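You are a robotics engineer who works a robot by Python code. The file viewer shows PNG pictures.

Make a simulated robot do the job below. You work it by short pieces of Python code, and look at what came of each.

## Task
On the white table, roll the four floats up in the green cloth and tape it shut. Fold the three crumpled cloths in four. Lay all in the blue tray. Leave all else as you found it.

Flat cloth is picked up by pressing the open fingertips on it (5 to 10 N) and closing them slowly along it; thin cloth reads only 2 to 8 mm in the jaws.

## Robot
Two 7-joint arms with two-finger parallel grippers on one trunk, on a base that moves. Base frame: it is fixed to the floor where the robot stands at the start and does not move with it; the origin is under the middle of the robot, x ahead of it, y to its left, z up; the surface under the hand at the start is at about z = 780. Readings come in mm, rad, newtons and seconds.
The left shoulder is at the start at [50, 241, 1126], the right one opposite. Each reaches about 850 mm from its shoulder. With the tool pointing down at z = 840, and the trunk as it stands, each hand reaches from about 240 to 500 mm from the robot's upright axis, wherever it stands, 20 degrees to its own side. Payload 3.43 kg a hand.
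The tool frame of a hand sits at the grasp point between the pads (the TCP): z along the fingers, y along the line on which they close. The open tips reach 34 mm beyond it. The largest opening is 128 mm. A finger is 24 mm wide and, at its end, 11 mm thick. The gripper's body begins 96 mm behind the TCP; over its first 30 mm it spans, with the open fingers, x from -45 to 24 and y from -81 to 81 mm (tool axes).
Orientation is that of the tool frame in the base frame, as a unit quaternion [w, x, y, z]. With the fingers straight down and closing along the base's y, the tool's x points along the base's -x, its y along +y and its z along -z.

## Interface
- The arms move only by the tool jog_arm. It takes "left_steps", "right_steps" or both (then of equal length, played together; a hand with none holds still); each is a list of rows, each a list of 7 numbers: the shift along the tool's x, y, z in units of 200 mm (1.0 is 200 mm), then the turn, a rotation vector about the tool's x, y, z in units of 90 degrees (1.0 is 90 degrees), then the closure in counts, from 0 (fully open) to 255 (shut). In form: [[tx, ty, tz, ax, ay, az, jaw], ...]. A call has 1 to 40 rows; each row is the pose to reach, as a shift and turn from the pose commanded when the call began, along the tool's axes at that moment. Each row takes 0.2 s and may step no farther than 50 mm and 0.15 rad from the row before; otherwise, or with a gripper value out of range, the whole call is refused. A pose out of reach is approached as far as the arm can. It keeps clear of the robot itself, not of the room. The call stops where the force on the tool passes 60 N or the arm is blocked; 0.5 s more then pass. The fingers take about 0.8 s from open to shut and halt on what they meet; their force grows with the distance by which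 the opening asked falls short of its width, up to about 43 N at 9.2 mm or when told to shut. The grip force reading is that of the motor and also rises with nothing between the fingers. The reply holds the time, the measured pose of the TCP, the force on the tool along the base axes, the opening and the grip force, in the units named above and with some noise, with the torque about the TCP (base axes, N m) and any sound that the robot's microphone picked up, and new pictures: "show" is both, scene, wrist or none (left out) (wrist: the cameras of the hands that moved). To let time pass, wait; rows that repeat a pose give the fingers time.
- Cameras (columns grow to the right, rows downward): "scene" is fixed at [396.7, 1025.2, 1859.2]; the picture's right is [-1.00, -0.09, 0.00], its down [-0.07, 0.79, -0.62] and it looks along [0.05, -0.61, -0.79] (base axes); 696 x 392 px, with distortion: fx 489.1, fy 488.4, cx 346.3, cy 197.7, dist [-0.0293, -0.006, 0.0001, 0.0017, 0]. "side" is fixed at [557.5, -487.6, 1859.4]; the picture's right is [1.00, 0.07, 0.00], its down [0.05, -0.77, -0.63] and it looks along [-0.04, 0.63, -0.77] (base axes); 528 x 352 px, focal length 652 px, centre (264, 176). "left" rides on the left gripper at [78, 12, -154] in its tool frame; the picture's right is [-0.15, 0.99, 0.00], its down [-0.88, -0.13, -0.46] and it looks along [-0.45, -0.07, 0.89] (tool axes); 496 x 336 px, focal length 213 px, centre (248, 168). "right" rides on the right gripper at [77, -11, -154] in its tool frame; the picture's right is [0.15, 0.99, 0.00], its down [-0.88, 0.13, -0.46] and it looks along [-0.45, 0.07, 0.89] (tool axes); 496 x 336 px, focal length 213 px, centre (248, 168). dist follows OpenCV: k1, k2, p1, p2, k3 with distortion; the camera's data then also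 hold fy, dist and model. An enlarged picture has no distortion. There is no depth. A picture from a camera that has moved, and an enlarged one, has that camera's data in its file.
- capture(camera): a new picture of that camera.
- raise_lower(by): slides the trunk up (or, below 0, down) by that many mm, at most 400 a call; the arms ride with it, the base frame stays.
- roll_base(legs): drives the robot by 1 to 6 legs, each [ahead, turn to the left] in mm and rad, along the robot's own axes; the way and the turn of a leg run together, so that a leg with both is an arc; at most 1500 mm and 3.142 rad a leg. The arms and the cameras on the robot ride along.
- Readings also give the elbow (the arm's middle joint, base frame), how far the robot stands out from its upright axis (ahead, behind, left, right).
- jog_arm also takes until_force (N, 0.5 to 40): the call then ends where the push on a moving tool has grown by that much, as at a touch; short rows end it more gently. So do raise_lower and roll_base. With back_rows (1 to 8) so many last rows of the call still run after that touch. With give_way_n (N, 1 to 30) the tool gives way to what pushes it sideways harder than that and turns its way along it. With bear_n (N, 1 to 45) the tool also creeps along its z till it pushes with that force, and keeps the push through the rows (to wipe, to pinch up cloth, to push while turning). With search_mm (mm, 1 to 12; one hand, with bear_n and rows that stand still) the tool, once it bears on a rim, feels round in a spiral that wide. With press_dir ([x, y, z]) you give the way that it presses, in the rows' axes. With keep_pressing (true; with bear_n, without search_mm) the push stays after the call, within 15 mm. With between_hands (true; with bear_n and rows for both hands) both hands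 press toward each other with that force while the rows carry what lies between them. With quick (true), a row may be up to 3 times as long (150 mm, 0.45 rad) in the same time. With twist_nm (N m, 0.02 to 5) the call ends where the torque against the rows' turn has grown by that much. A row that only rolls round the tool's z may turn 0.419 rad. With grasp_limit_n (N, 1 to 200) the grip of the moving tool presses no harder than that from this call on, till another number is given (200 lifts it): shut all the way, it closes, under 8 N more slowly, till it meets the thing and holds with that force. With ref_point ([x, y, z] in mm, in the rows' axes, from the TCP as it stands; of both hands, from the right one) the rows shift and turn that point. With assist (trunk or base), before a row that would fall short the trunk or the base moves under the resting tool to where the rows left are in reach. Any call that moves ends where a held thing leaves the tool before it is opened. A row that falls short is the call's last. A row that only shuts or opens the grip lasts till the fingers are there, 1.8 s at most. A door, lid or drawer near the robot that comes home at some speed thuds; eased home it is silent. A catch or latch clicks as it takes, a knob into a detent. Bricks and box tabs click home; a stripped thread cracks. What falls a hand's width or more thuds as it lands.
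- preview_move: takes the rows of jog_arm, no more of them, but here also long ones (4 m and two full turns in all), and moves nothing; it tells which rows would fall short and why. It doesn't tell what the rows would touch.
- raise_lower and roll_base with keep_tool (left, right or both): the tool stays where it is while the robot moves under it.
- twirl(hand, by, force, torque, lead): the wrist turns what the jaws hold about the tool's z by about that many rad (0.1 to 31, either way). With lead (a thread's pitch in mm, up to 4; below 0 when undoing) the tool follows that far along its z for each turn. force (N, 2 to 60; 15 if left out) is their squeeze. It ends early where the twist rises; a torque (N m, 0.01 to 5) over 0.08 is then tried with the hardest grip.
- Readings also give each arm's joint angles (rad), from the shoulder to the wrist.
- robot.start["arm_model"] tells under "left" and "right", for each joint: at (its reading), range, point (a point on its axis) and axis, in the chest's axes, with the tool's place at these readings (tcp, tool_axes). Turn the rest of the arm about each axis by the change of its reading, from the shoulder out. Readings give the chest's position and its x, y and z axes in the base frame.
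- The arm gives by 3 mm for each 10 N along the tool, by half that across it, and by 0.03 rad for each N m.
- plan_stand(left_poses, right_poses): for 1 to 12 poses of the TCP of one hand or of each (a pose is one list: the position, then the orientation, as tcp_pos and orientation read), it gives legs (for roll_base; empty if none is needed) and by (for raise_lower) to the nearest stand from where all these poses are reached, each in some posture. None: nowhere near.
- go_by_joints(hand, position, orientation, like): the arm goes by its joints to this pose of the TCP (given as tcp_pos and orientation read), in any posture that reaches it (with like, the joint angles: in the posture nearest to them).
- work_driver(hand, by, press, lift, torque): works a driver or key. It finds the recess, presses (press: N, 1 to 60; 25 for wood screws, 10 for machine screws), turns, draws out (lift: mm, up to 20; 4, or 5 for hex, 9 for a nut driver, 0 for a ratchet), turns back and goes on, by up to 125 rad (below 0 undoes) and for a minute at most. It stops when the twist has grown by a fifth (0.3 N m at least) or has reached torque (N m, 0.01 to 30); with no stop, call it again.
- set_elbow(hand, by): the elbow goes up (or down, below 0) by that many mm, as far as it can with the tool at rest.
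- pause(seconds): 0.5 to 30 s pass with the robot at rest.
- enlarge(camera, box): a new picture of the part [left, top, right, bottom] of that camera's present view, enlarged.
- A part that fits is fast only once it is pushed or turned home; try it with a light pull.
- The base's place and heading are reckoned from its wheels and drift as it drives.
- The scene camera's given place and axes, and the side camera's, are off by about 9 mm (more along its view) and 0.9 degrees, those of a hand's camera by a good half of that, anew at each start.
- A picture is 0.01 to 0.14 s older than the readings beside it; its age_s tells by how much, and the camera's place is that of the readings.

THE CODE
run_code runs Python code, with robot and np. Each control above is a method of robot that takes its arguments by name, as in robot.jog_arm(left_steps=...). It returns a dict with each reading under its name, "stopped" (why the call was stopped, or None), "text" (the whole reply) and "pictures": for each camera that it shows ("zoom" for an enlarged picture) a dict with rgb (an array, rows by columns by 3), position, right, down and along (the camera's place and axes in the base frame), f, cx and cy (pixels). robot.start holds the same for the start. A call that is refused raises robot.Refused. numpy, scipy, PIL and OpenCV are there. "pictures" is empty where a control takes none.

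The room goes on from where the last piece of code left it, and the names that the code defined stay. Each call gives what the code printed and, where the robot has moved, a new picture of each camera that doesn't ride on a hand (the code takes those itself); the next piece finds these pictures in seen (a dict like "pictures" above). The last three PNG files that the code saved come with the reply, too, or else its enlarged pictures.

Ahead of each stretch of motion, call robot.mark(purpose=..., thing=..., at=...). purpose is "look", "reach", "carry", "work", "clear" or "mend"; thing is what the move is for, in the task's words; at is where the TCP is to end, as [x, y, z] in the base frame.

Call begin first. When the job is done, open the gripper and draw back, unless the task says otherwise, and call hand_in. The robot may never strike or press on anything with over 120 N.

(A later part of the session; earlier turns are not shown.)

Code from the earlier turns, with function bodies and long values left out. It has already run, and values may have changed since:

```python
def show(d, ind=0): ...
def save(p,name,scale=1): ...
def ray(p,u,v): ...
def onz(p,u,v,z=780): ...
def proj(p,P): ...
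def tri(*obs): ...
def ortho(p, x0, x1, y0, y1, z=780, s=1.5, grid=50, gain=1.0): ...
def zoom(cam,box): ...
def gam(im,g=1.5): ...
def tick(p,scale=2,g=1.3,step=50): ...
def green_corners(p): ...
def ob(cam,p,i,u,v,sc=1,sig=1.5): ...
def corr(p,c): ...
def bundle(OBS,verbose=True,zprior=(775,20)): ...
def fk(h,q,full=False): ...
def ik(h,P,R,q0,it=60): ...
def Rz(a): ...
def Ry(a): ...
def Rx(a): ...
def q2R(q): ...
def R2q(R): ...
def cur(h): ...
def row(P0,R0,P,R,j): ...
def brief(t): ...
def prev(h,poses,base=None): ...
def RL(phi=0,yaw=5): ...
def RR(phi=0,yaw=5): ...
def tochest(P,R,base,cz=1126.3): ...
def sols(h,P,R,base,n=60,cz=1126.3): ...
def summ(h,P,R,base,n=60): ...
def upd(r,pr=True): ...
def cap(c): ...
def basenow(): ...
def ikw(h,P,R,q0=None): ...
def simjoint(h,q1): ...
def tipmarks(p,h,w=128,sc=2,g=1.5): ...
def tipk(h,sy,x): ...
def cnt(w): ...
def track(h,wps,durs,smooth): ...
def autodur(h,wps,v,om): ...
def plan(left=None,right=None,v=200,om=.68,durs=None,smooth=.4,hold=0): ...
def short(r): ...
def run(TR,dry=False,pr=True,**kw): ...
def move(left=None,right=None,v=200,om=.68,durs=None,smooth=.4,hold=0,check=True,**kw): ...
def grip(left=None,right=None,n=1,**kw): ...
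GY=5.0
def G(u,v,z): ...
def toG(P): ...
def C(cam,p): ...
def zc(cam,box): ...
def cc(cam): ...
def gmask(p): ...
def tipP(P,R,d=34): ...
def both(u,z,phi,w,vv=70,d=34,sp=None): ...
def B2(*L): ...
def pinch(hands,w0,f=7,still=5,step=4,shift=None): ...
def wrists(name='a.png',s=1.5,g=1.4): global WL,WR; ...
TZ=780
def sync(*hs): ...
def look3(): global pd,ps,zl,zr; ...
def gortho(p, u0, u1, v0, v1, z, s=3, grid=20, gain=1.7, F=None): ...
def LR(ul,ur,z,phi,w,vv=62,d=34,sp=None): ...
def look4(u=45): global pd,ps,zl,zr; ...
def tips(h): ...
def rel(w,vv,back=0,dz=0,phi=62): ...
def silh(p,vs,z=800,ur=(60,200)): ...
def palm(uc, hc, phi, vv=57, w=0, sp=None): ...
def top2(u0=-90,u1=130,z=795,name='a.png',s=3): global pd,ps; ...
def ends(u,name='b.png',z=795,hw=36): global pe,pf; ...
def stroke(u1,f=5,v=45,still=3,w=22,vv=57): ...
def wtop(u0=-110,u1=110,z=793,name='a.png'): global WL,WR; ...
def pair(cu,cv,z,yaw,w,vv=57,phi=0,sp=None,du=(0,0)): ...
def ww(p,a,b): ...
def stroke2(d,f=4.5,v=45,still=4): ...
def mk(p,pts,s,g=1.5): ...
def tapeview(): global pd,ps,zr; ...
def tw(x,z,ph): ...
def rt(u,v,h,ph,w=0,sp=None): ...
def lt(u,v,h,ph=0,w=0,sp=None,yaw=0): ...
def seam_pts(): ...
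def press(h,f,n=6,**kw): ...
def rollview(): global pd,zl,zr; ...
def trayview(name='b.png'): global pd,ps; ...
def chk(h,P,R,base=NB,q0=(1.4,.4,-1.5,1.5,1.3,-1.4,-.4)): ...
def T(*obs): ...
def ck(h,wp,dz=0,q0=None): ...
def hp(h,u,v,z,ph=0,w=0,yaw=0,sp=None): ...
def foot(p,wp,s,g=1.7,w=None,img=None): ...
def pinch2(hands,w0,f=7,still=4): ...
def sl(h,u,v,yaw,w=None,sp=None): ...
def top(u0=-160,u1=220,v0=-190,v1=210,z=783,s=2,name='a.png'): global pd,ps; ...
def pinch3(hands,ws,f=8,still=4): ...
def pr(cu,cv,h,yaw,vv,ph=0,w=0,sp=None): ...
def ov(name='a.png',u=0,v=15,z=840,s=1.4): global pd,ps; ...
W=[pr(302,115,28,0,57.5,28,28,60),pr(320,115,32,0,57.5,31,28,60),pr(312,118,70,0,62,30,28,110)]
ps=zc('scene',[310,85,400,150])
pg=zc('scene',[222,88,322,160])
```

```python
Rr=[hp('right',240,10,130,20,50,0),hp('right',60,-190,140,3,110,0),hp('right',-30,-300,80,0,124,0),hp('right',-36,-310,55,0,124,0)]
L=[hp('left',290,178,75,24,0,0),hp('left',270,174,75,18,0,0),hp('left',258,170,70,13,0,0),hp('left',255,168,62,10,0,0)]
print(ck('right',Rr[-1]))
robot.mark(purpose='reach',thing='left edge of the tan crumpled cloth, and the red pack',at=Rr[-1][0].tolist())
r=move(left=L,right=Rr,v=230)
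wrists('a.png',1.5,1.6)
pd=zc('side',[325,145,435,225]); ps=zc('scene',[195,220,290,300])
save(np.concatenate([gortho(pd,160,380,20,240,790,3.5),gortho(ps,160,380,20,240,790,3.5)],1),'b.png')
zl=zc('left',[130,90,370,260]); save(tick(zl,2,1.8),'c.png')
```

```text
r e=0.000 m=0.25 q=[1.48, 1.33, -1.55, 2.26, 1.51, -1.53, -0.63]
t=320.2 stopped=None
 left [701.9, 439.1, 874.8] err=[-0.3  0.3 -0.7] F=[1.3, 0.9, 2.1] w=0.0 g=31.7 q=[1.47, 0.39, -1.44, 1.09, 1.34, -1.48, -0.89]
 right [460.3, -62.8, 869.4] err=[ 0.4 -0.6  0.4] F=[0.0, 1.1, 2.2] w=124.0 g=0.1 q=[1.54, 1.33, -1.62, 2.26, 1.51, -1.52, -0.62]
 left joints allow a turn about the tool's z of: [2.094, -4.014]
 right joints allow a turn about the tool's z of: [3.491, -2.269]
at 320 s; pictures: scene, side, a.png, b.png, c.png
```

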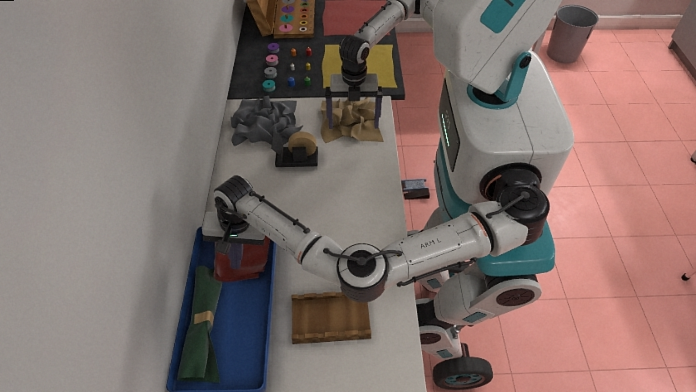

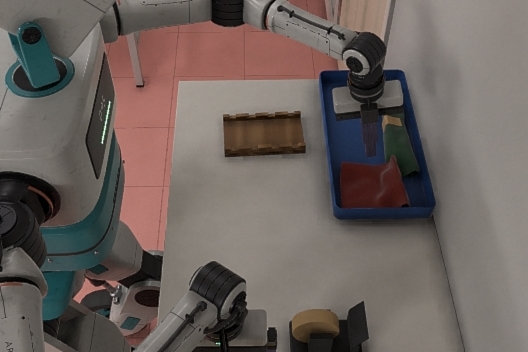

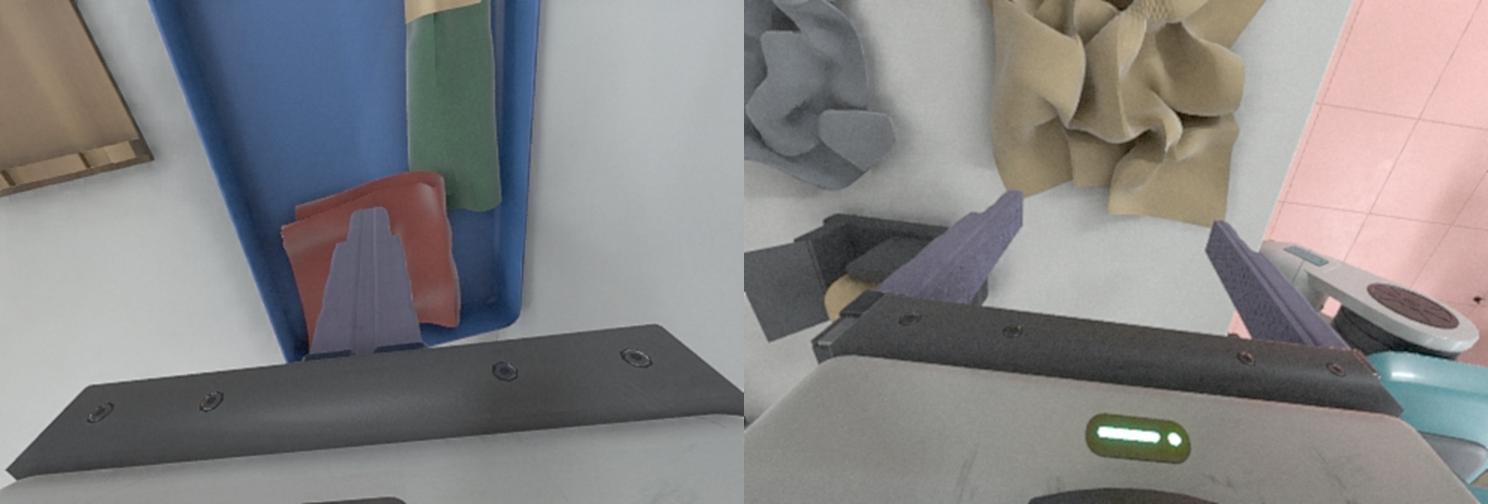

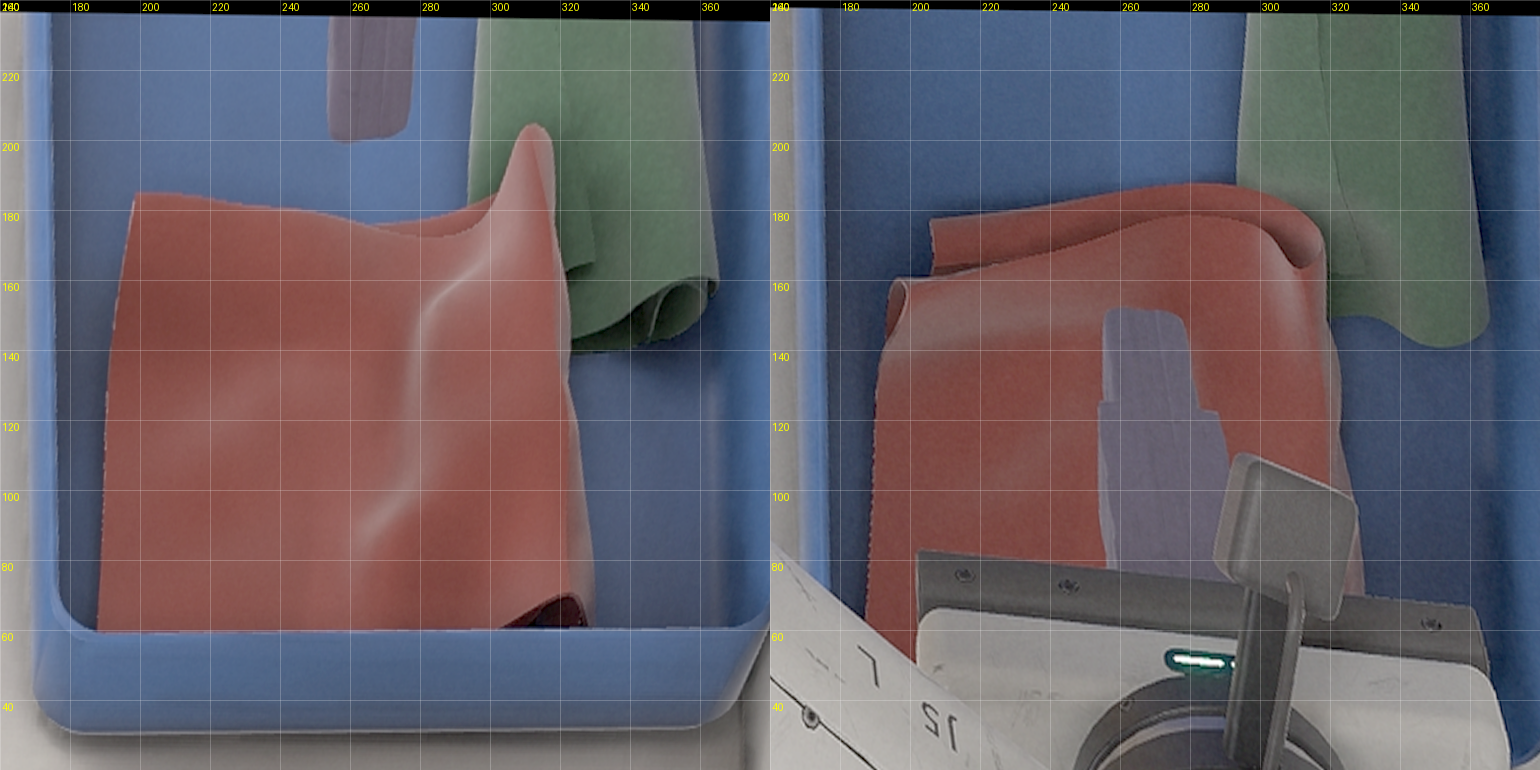

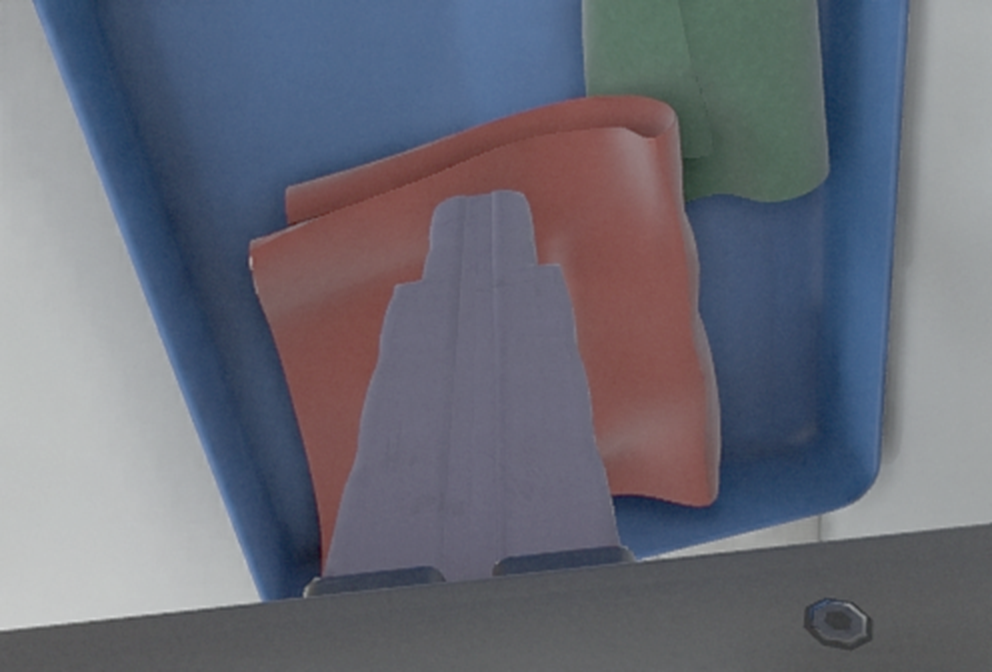

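```python
robot.mark(purpose='carry',thing='red cloth folded in four, along the blue tray',at=hp('left',236,420,10,10)[0].tolist())
r=move(left=[hp('left',250,152,36,10,0,0,110),hp('left',248,160,12,10,0,0,60)],smooth=.3,pr=False)
r=press('left',6,n=4)
z=tips('left')[2]-TZ; print(z)
r=move(left=[hp('left',237,170,z,10,0,0,50),hp('left',236,290,z,10,0,0,100)],bear_n=6)
trayview(); WL=cc('left'); save(tick(WL,2,1.6),'a.png')
```

```text
t=323.1 stopped=None
 left [696.2, 431.0, 822.8] err=[0. 0. 0.] F=[-0.1, 0.0, 6.2] w=0.0 g=32.0 q=[1.38, 0.38, -1.46, 1.09, 1.28, -1.4, -0.86]
 right [460.0, -63.0, 869.3] err=[ 0.1 -0.8  0.3] F=[0.1, 1.3, 2.0] w=124.0 g=0.0 q=[1.54, 1.33, -1.62, 2.26, 1.51, -1.52, -0.62]
 left_mean force: [0.88, 0.13, 3.9]
 right_mean force: [0.12, 1.29, 1.94]
 left joints allow a turn about the tool's z of: [2.094, -4.014]
9.299210893764212
t=325.6 stopped=None
 left [673.4, 556.9, 822.7] err=[0. 0. 0.] F=[1.7, -0.7, 6.0] w=0.0 g=31.7 q=[1.34, 0.67, -1.4, 1.19, 1.31, -1.38, -1.06]
 right [460.0, -63.2, 869.3] err=[ 0.1 -1.   0.3] F=[0.2, 1.3, 2.0] w=124.0 g=0.1 q=[1.54, 1.33, -1.62, 2.26, 1.51, -1.52, -0.62]
 left joints allow a turn about the tool's z of: [1.92, -4.189]
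at 326 s; pictures: scene, side, b.png, a.png
```

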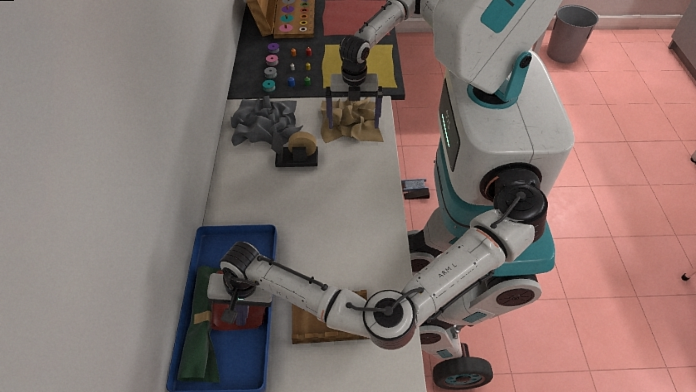

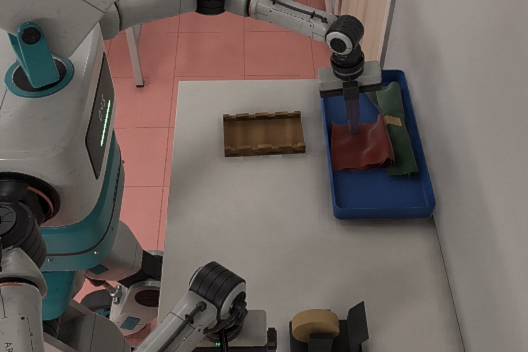

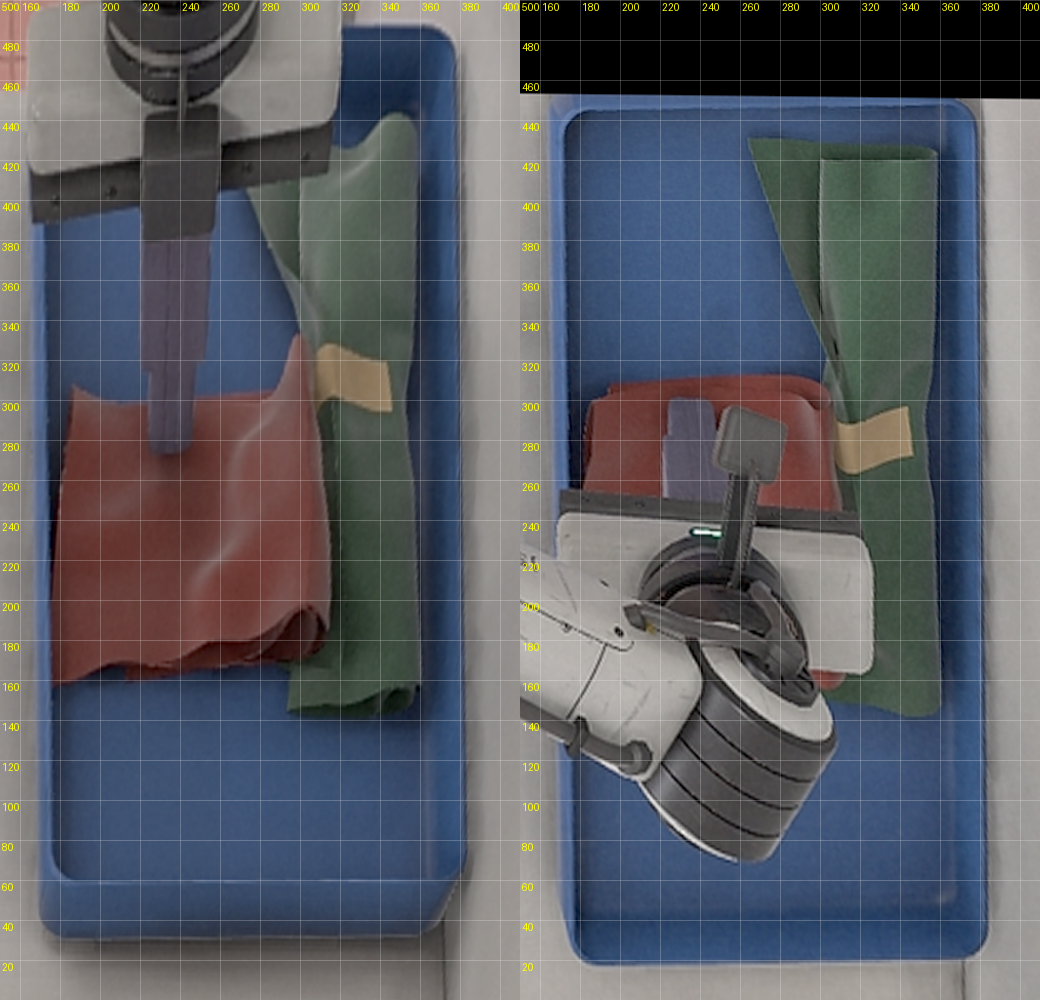

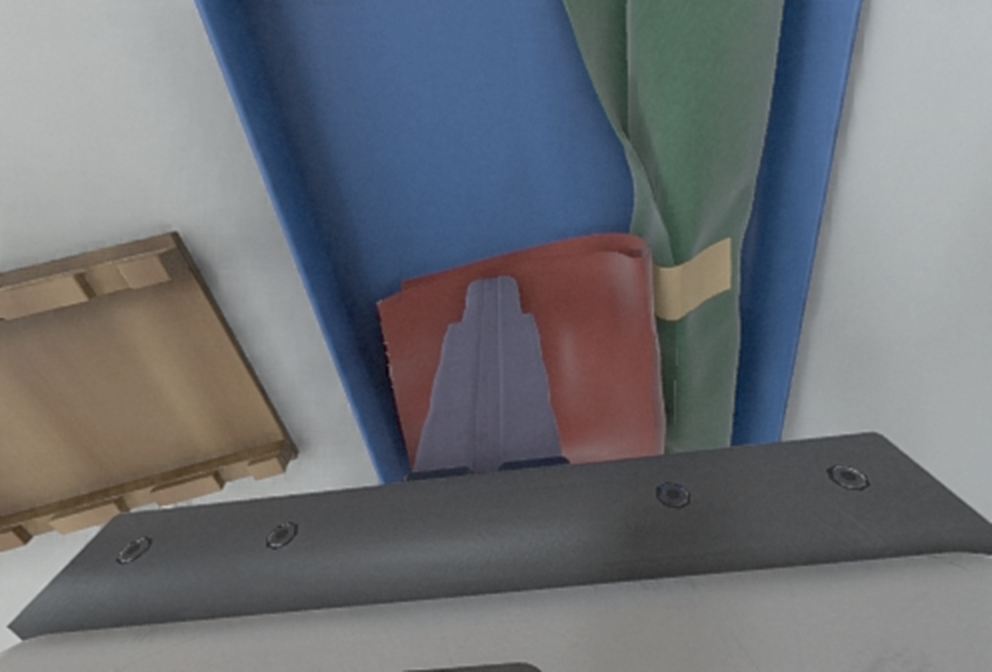

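```python
z=tips('left')[2]-TZ
robot.mark(purpose='carry',thing='red cloth folded in four, along the blue tray',at=hp('left',234,424,z,10)[0].tolist())
r=move(left=[hp('left',233,340,z,10,0,0,80),hp('left',234,424,z,10,0,0,80)],bear_n=6)
trayview(); WL=cc('left'); save(tick(WL,2,1.6),'a.png')
```

```text
t=328.1 stopped=None
 left [659.0, 692.0, 822.8] err=[0. 0. 0.] F=[0.4, -0.1, 5.8] w=0.0 g=32.0 q=[1.31, 0.81, -1.32, 1.0, 1.37, -1.35, -1.42]
 right [460.0, -63.3, 869.3] err=[ 0.1 -1.1  0.3] F=[0.2, 1.4, 1.9] w=124.0 g=0.0 q=[1.54, 1.33, -1.62, 2.26, 1.51, -1.52, -0.62]
 left joints allow a turn about the tool's z of: [1.571, -4.363]
at 328 s; pictures: scene, side, b.png, a.png
```

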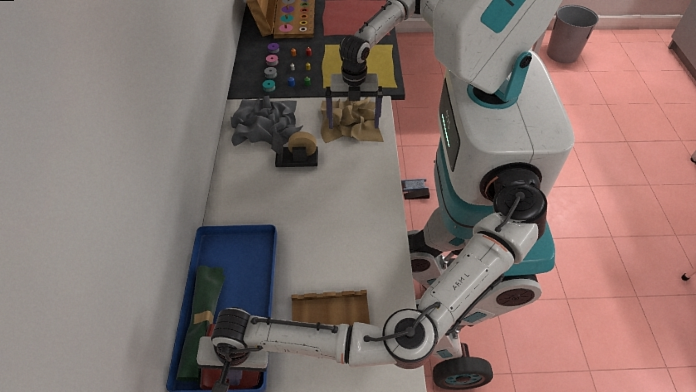

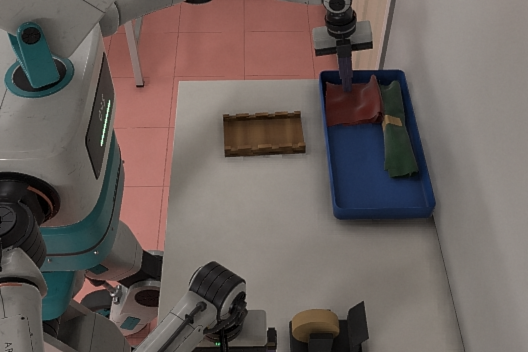

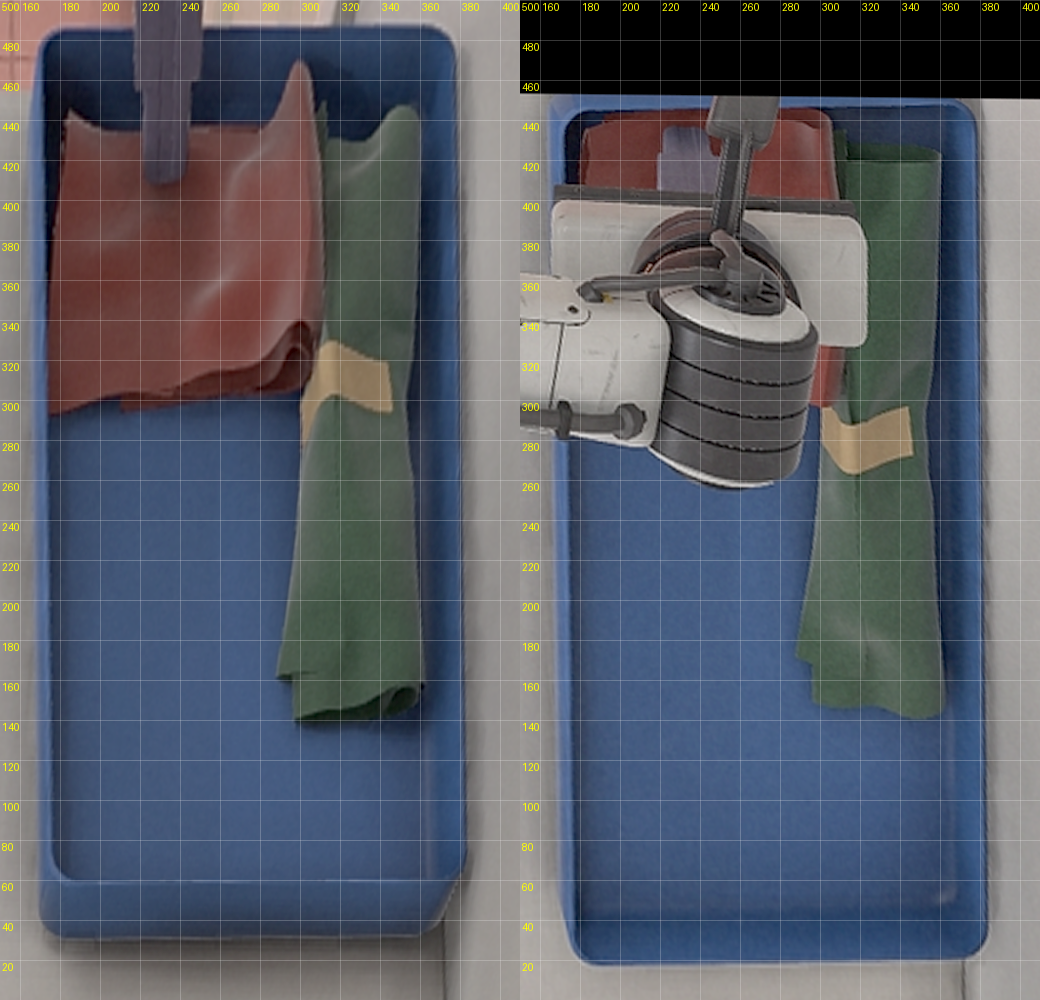

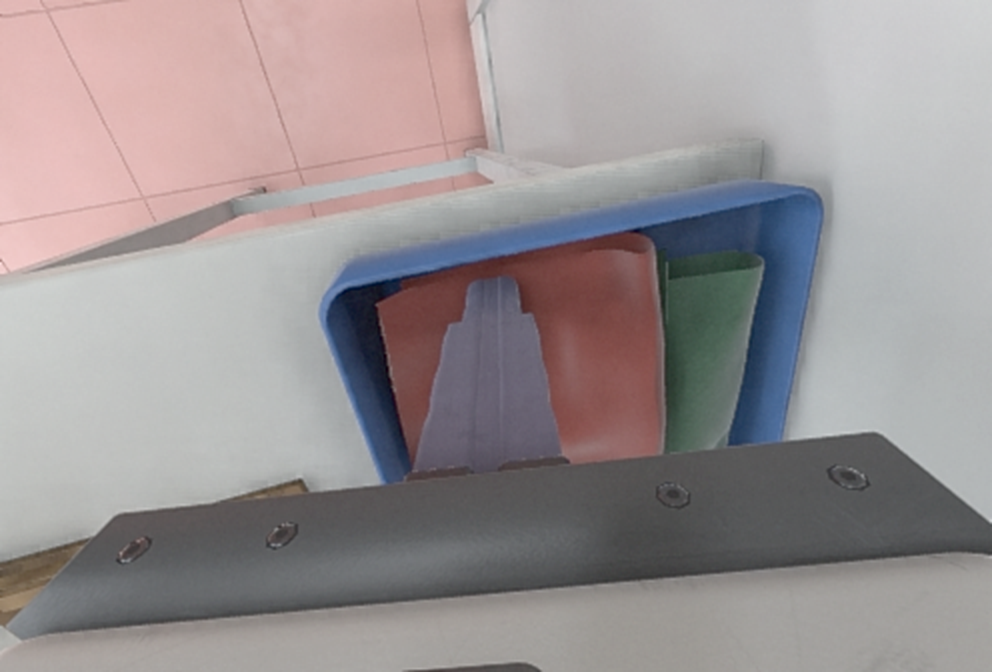

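```python
robot.mark(purpose='clear',thing='red cloth folded in four',at=hp('left',225,415,75,10)[0].tolist())
r=move(left=[hp('left',234,424,35,10,0,0,90),hp('left',225,415,75,10,0,0,150)],smooth=.3); sync('left')
pd=zc('side',[318,65,418,140]); save(tick(pd,2.4,2),'a.png')
zl=zc('left',[150,110,350,245]); save(tick(zl,2,1.8),'b.png')
```

```text
t=329.6 stopped=None
 left [650.5, 684.2, 885.5] err=[-0.3  2.  -3. ] F=[0.5, 0.5, 0.8] w=0.0 g=32.0 q=[1.4, 0.86, -1.29, 1.12, 1.36, -1.49, -1.35]
 right [460.3, -62.9, 869.3] err=[ 0.4 -0.7  0.3] F=[-0.6, 0.8, 1.3] w=124.0 g=0.0 q=[1.54, 1.33, -1.62, 2.26, 1.51, -1.52, -0.62]
 left joints allow a turn about the tool's z of: [1.571, -4.363]
at 330 s; pictures: scene, side, a.png, b.png
```

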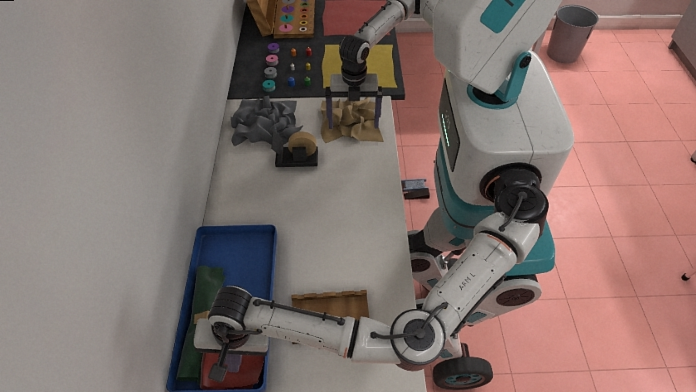

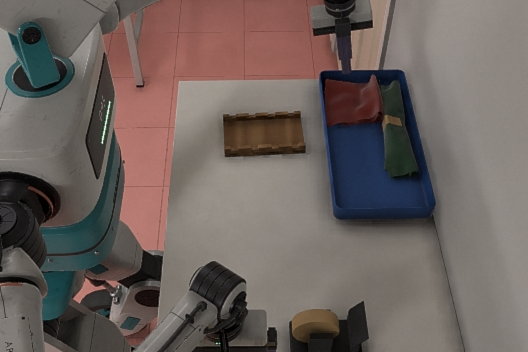

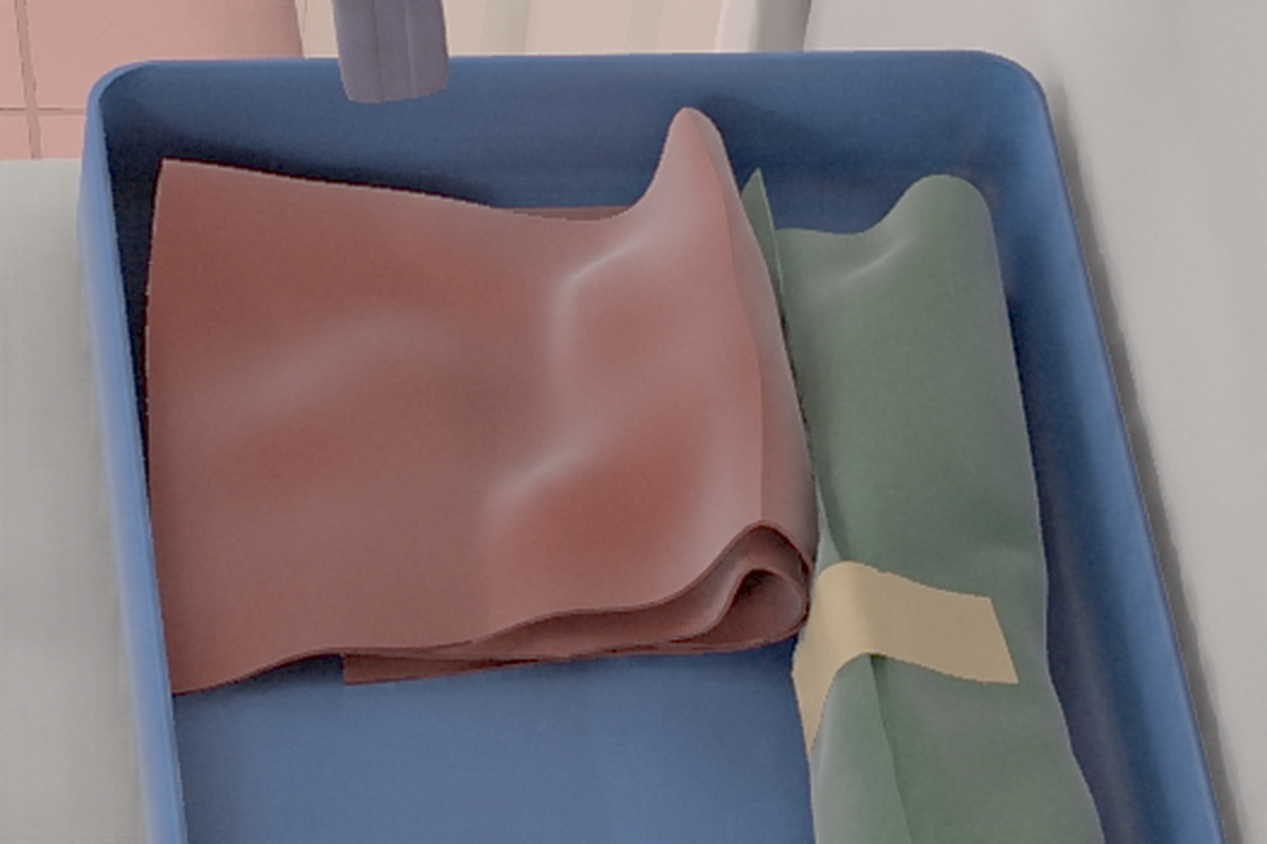

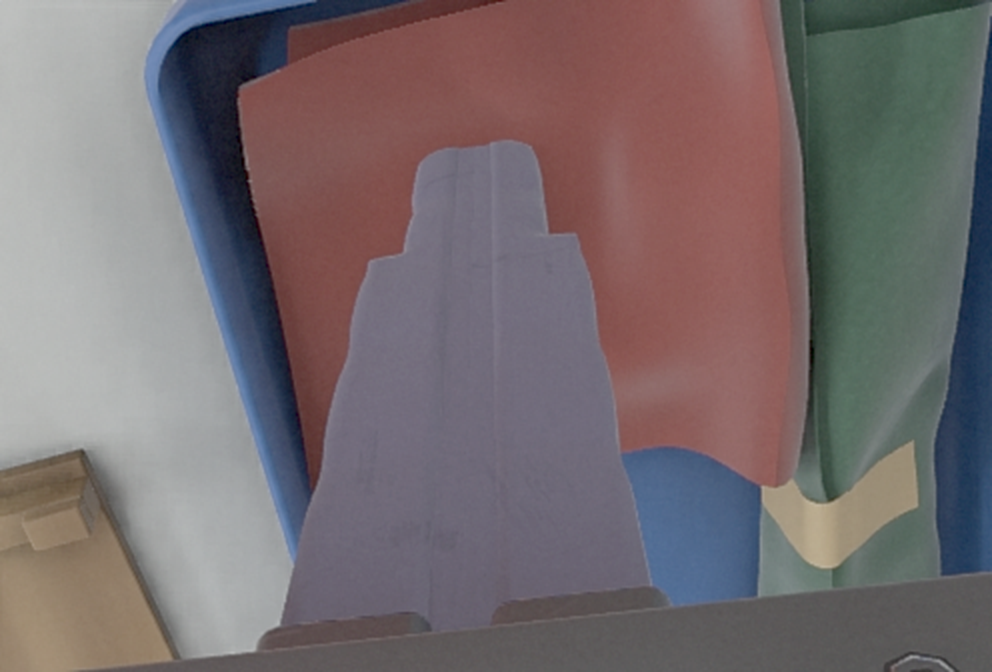

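```python
robot.mark(purpose='mend',thing='red cloth: corners uneven, slide it clear of the roll',at=hp('left',256,64,10,10)[0].tolist())
r=move(left=[hp('left',246,325,45,10,0,0,170),hp('left',250,316,13,10,0,0,80)],smooth=.3,pr=False)
r=press('left',6,n=4,pr=False)
z=tips('left')[2]-TZ; print(z)
r=move(left=[hp('left',250,200,z,10,0,0,100),hp('left',252,66,z,10,0,0,100)],bear_n=6)
trayview(); WL=cc('left'); save(tick(WL,2,1.6),'a.png')
```

```text
10.191586247708642
t=335.9 stopped=None
 left [708.6, 337.1, 823.6] err=[0. 0. 0.] F=[-0.1, 2.7, 5.6] w=0.0 g=32.2 q=[1.34, 0.12, -1.35, 0.92, 1.14, -1.45, -0.8]
 right [460.1, -62.9, 869.4] err=[ 0.2 -0.7  0.4] F=[-0.6, 0.8, 1.5] w=124.0 g=0.0 q=[1.54, 1.33, -1.62, 2.26, 1.51, -1.52, -0.62]
 left joints allow a turn about the tool's z of: [2.094, -4.014]
at 336 s; pictures: scene, side, b.png, a.png
```

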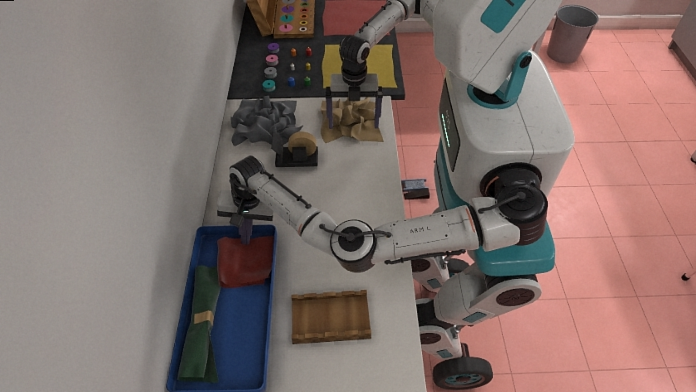

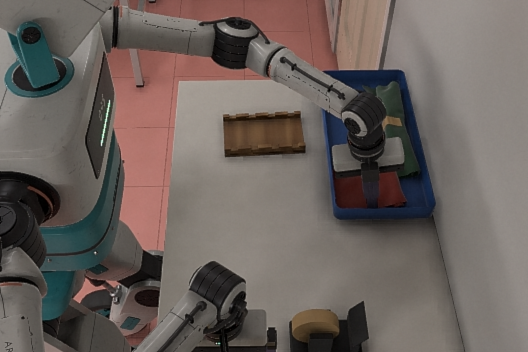

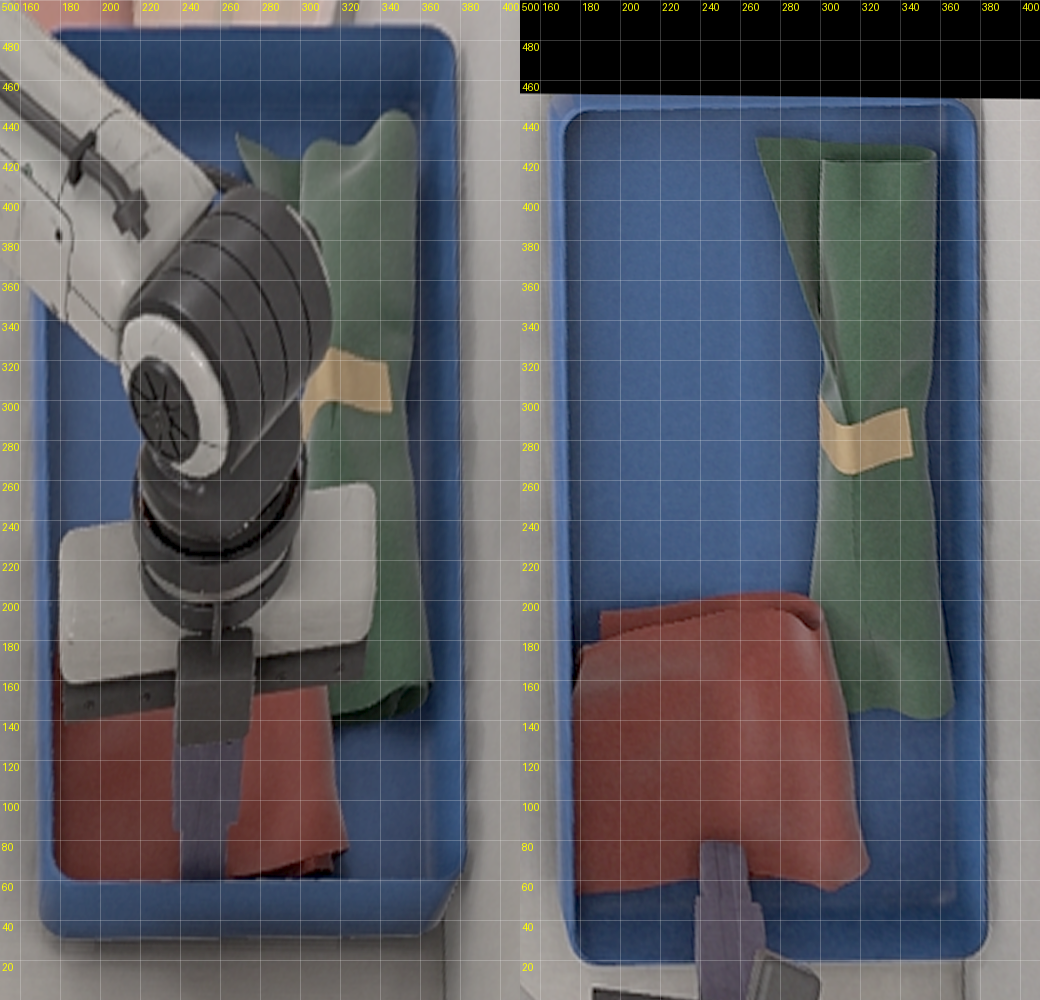

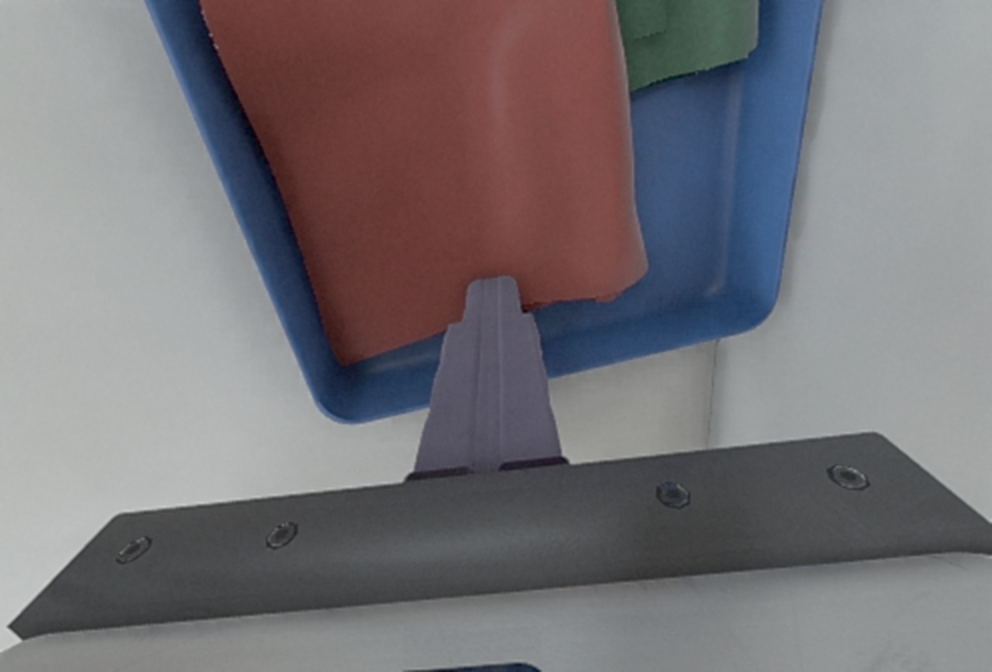

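```python
robot.mark(purpose='mend',thing='fold of the red cloth',at=hp('left',298,120,50,16,42,8)[0].tolist())
r=move(left=[hp('left',256,72,40,11,0,0,100),hp('left',285,108,58,15,42,6,130),hp('left',297,120,50,16,42,8,90)],smooth=.3); sync('left')
pd=zc('side',[330,150,430,222]); ps=zc('scene',[200,225,285,295])
save(np.concatenate([tick(pd,1.5,2),tick(ps,528/ps['rgb'].shape[0],2)[:528]],1),'a.png')
zl=zc('left',[140,80,380,260]); save(tick(zl,2,1.8),'b.png')
```

```text
t=337.6 stopped=None
 left [745.7, 393.2, 860.3] err=[ 0.7  0.2 -2.4] F=[0.0, 0.7, 2.3] w=42.2 g=0.1 q=[1.39, 0.18, -1.31, 0.87, 1.1, -1.43, -0.77]
 right [460.3, -62.8, 869.4] err=[ 0.4 -0.6  0.4] F=[-0.6, 0.5, 1.4] w=124.0 g=0.0 q=[1.54, 1.33, -1.62, 2.26, 1.51, -1.52, -0.62]
 left joints allow a turn about the tool's z of: [2.269, -4.189]
at 338 s; pictures: scene, side, a.png, b.png
```

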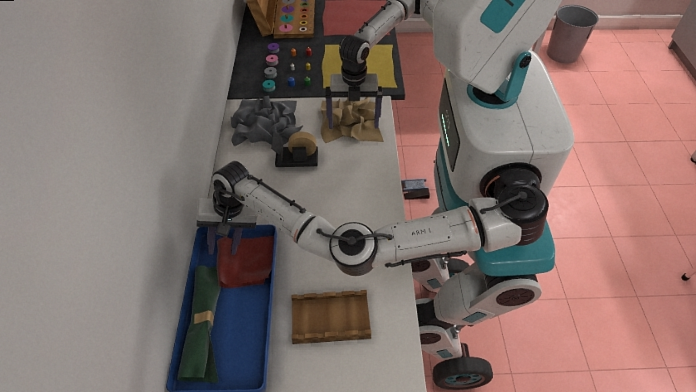

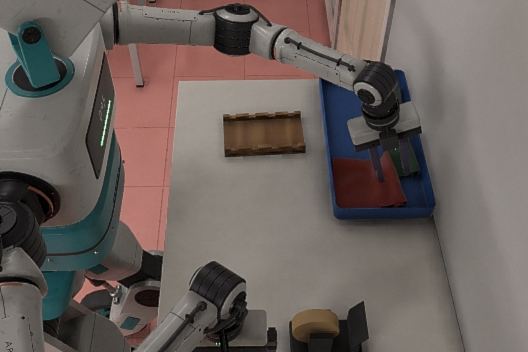

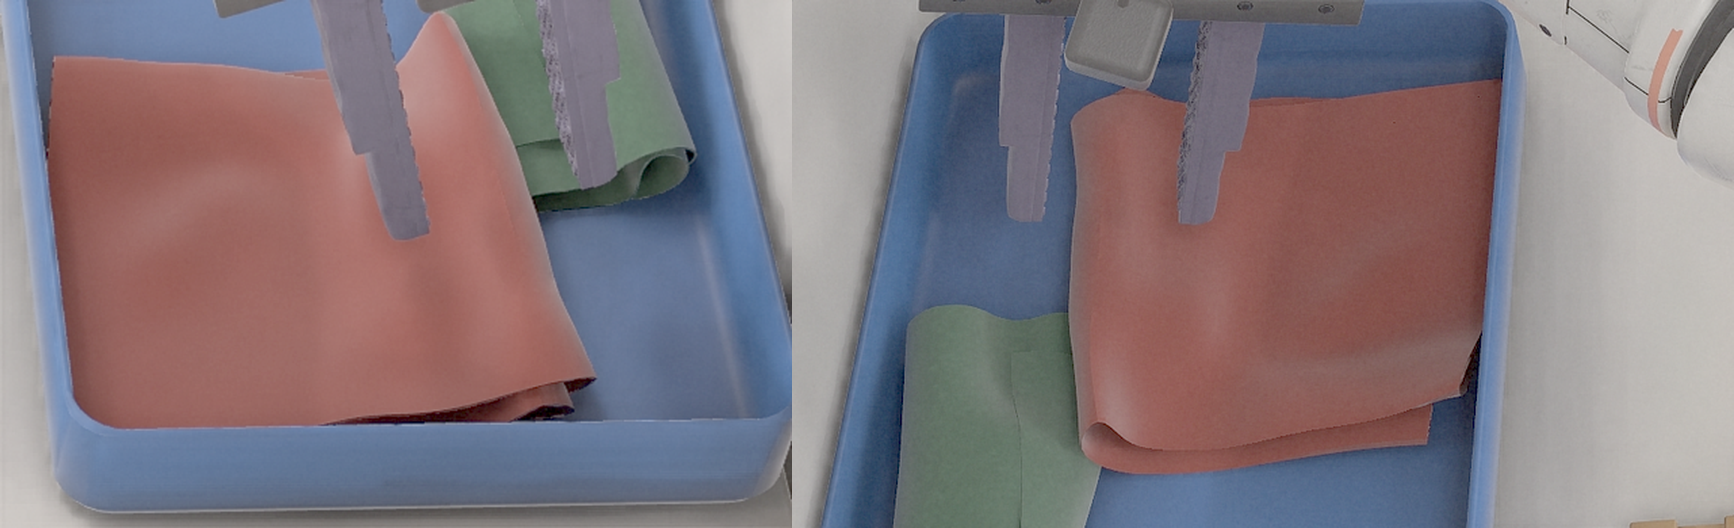

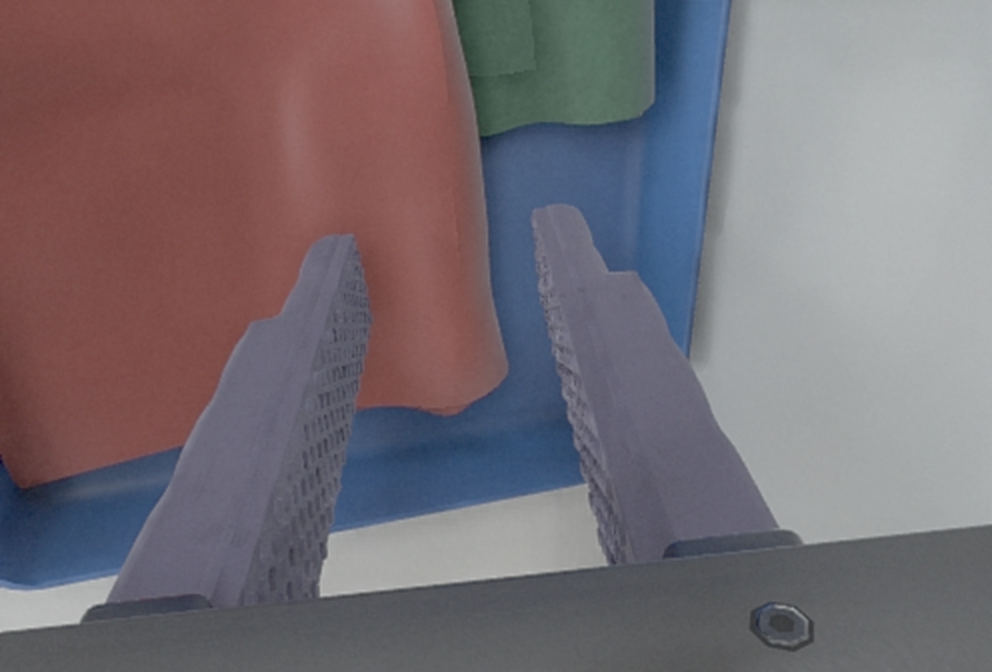

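```python
robot.mark(purpose='mend',thing='fold of the red cloth',at=hp('left',296,121,13,12,0,8)[0].tolist())
r=move(left=[hp('left',296,121,28,12,42,8,90),hp('left',296,121,16.5,12,42,8,50)],smooth=.3,pr=False)
r=move(left=[hp('left',296,121,13,12,12,8)],durs=[1.2],smooth=.2,pr=False)
r=grip(left=0)
pd=zc('side',[330,150,430,222]); ps=zc('scene',[200,225,285,295])
save(np.concatenate([tick(pd,1.5,2),tick(ps,528/ps['rgb'].shape[0],2)[:528]],1),'a.png')
zl=zc('left',[140,80,380,260]); save(tick(zl,2,1.8),'b.png')
```

```text
t=346.4 stopped=None
 left [745.9, 394.4, 826.0] err=[-0.3 -0.1 -0.3] F=[-0.2, -0.8, 3.9] w=4.0 g=14.7 q=[1.36, 0.11, -1.31, 0.7, 1.11, -1.4, -0.86]
 right [460.3, -63.0, 869.3] err=[ 0.4 -0.8  0.3] F=[-0.8, 0.5, 1.5] w=124.0 g=0.0 q=[1.54, 1.33, -1.62, 2.26, 1.51, -1.52, -0.62]
 left_mean force: [-0.15, -0.73, 3.95]
 right_mean force: [-0.7, 0.43, 1.41]
 left joints allow a turn about the tool's z of: [2.094, -4.014]
at 346 s; pictures: scene, side, a.png, b.png
```

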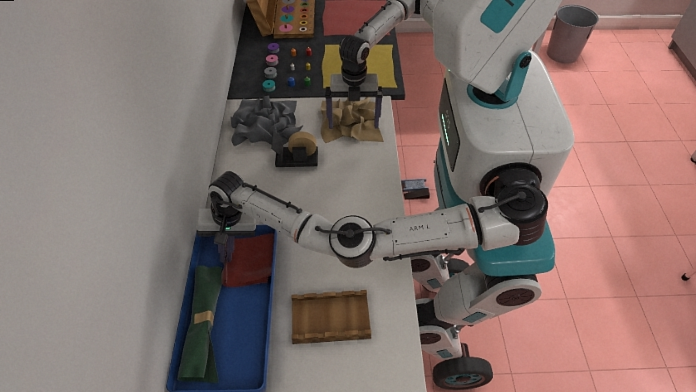

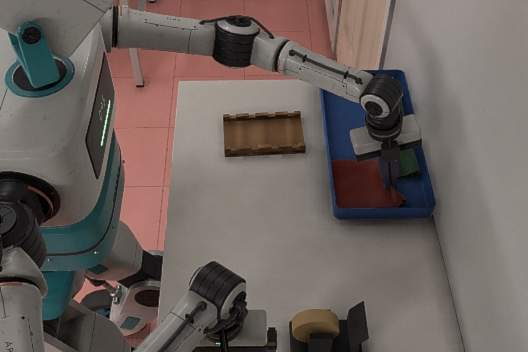

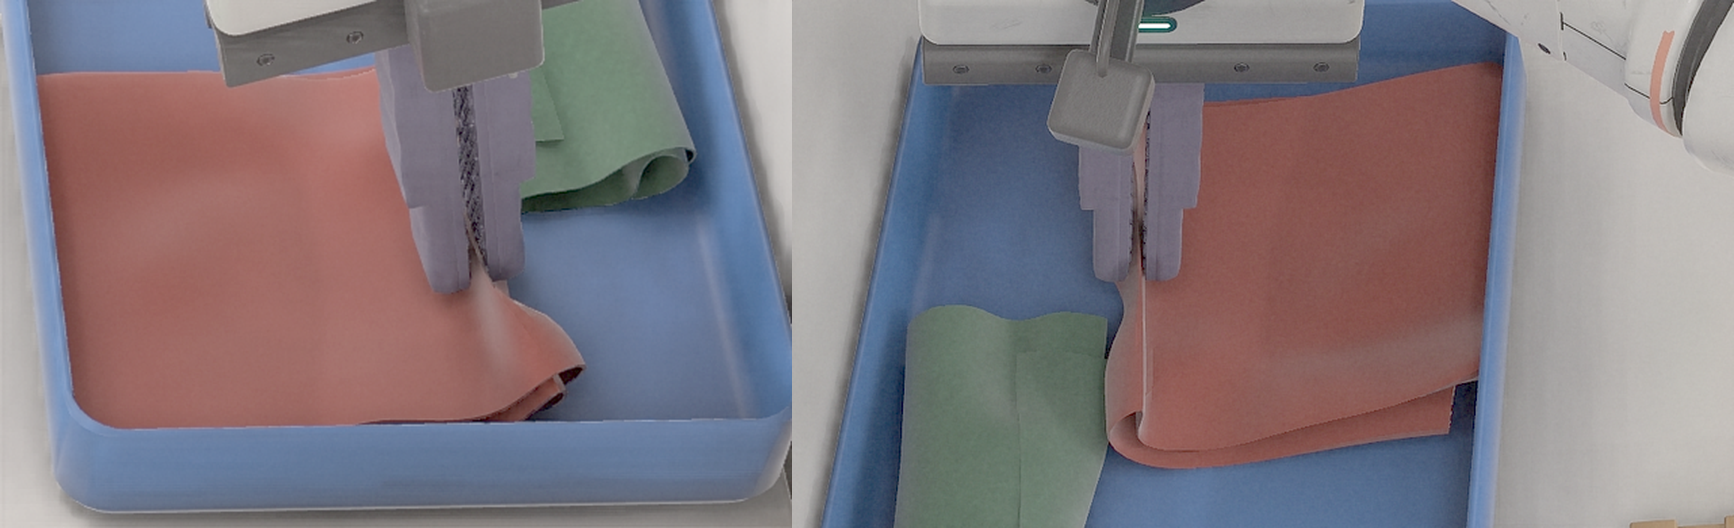

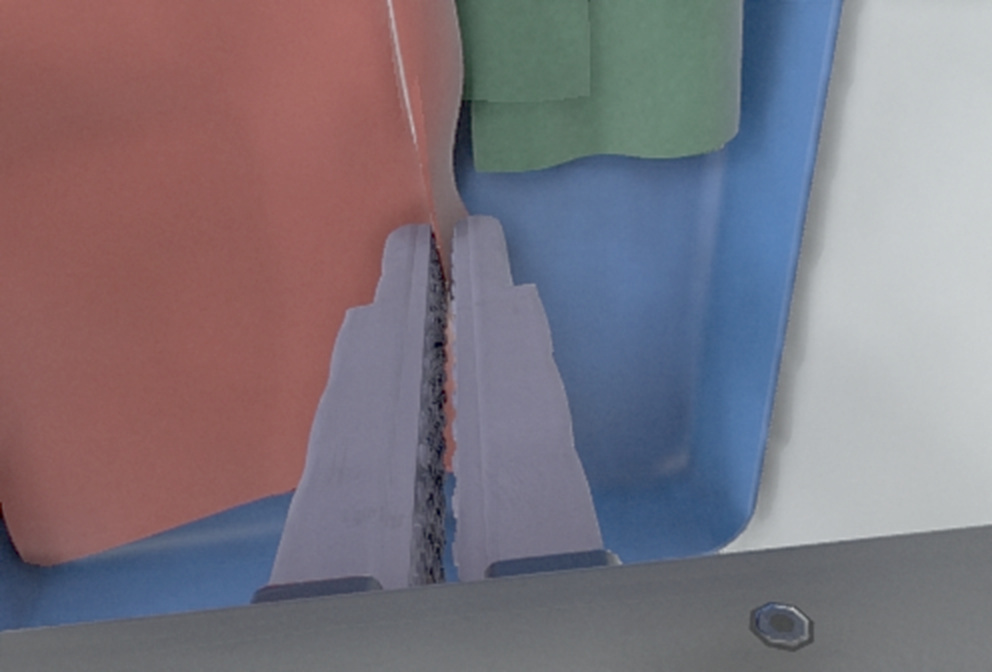

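```python
def hq(h,u,v,z,ph=0,w=0,yaw=0,sp=None,roll=0):
    R=Rz(GY)@Rx(roll)@Ry(-ph)@Rz(yaw)@(RL if h=='left' else RR)(0,0); x=(tipP(G(u,v,TZ+z),R),R,w); return x if sp is None else x+(sp,)
L=[hq('left',285,124,55,12,0,8,110),hq('left',250,140,125,8,0,12,150),hq('left',232,160,172,6,0,22,130)]
robot.mark(purpose='mend',thing='red cloth: hang it by its fold',at=L[-1][0].tolist())
r=move(left=L)
pd=zc('side',[325,95,425,200]); ps=zc('scene',[195,225,295,305])
save(tick(pd,2,2),'a.png'); save(tick(ps,2,2),'b.png')
zl=zc('left',[160,60,350,200]); save(tick(zl,2,1.8),'c.png')
```

```text
t=348.6 stopped=None
 left [681.5, 429.1, 985.9] err=[-0.9  0.1  0.1] F=[0.8, -1.5, 0.9] w=4.0 g=15.3 q=[1.55, 0.33, -1.17, 1.07, 1.28, -1.82, -0.53]
 right [460.3, -62.9, 869.3] err=[ 0.4 -0.7  0.3] F=[0.5, 1.4, 0.4] w=124.0 g=0.1 q=[1.54, 1.33, -1.62, 2.26, 1.51, -1.52, -0.62]
 left joints allow a turn about the tool's z of: [2.443, -3.491]
at 350 s; pictures: scene, side, a.png, b.png, c.png
```

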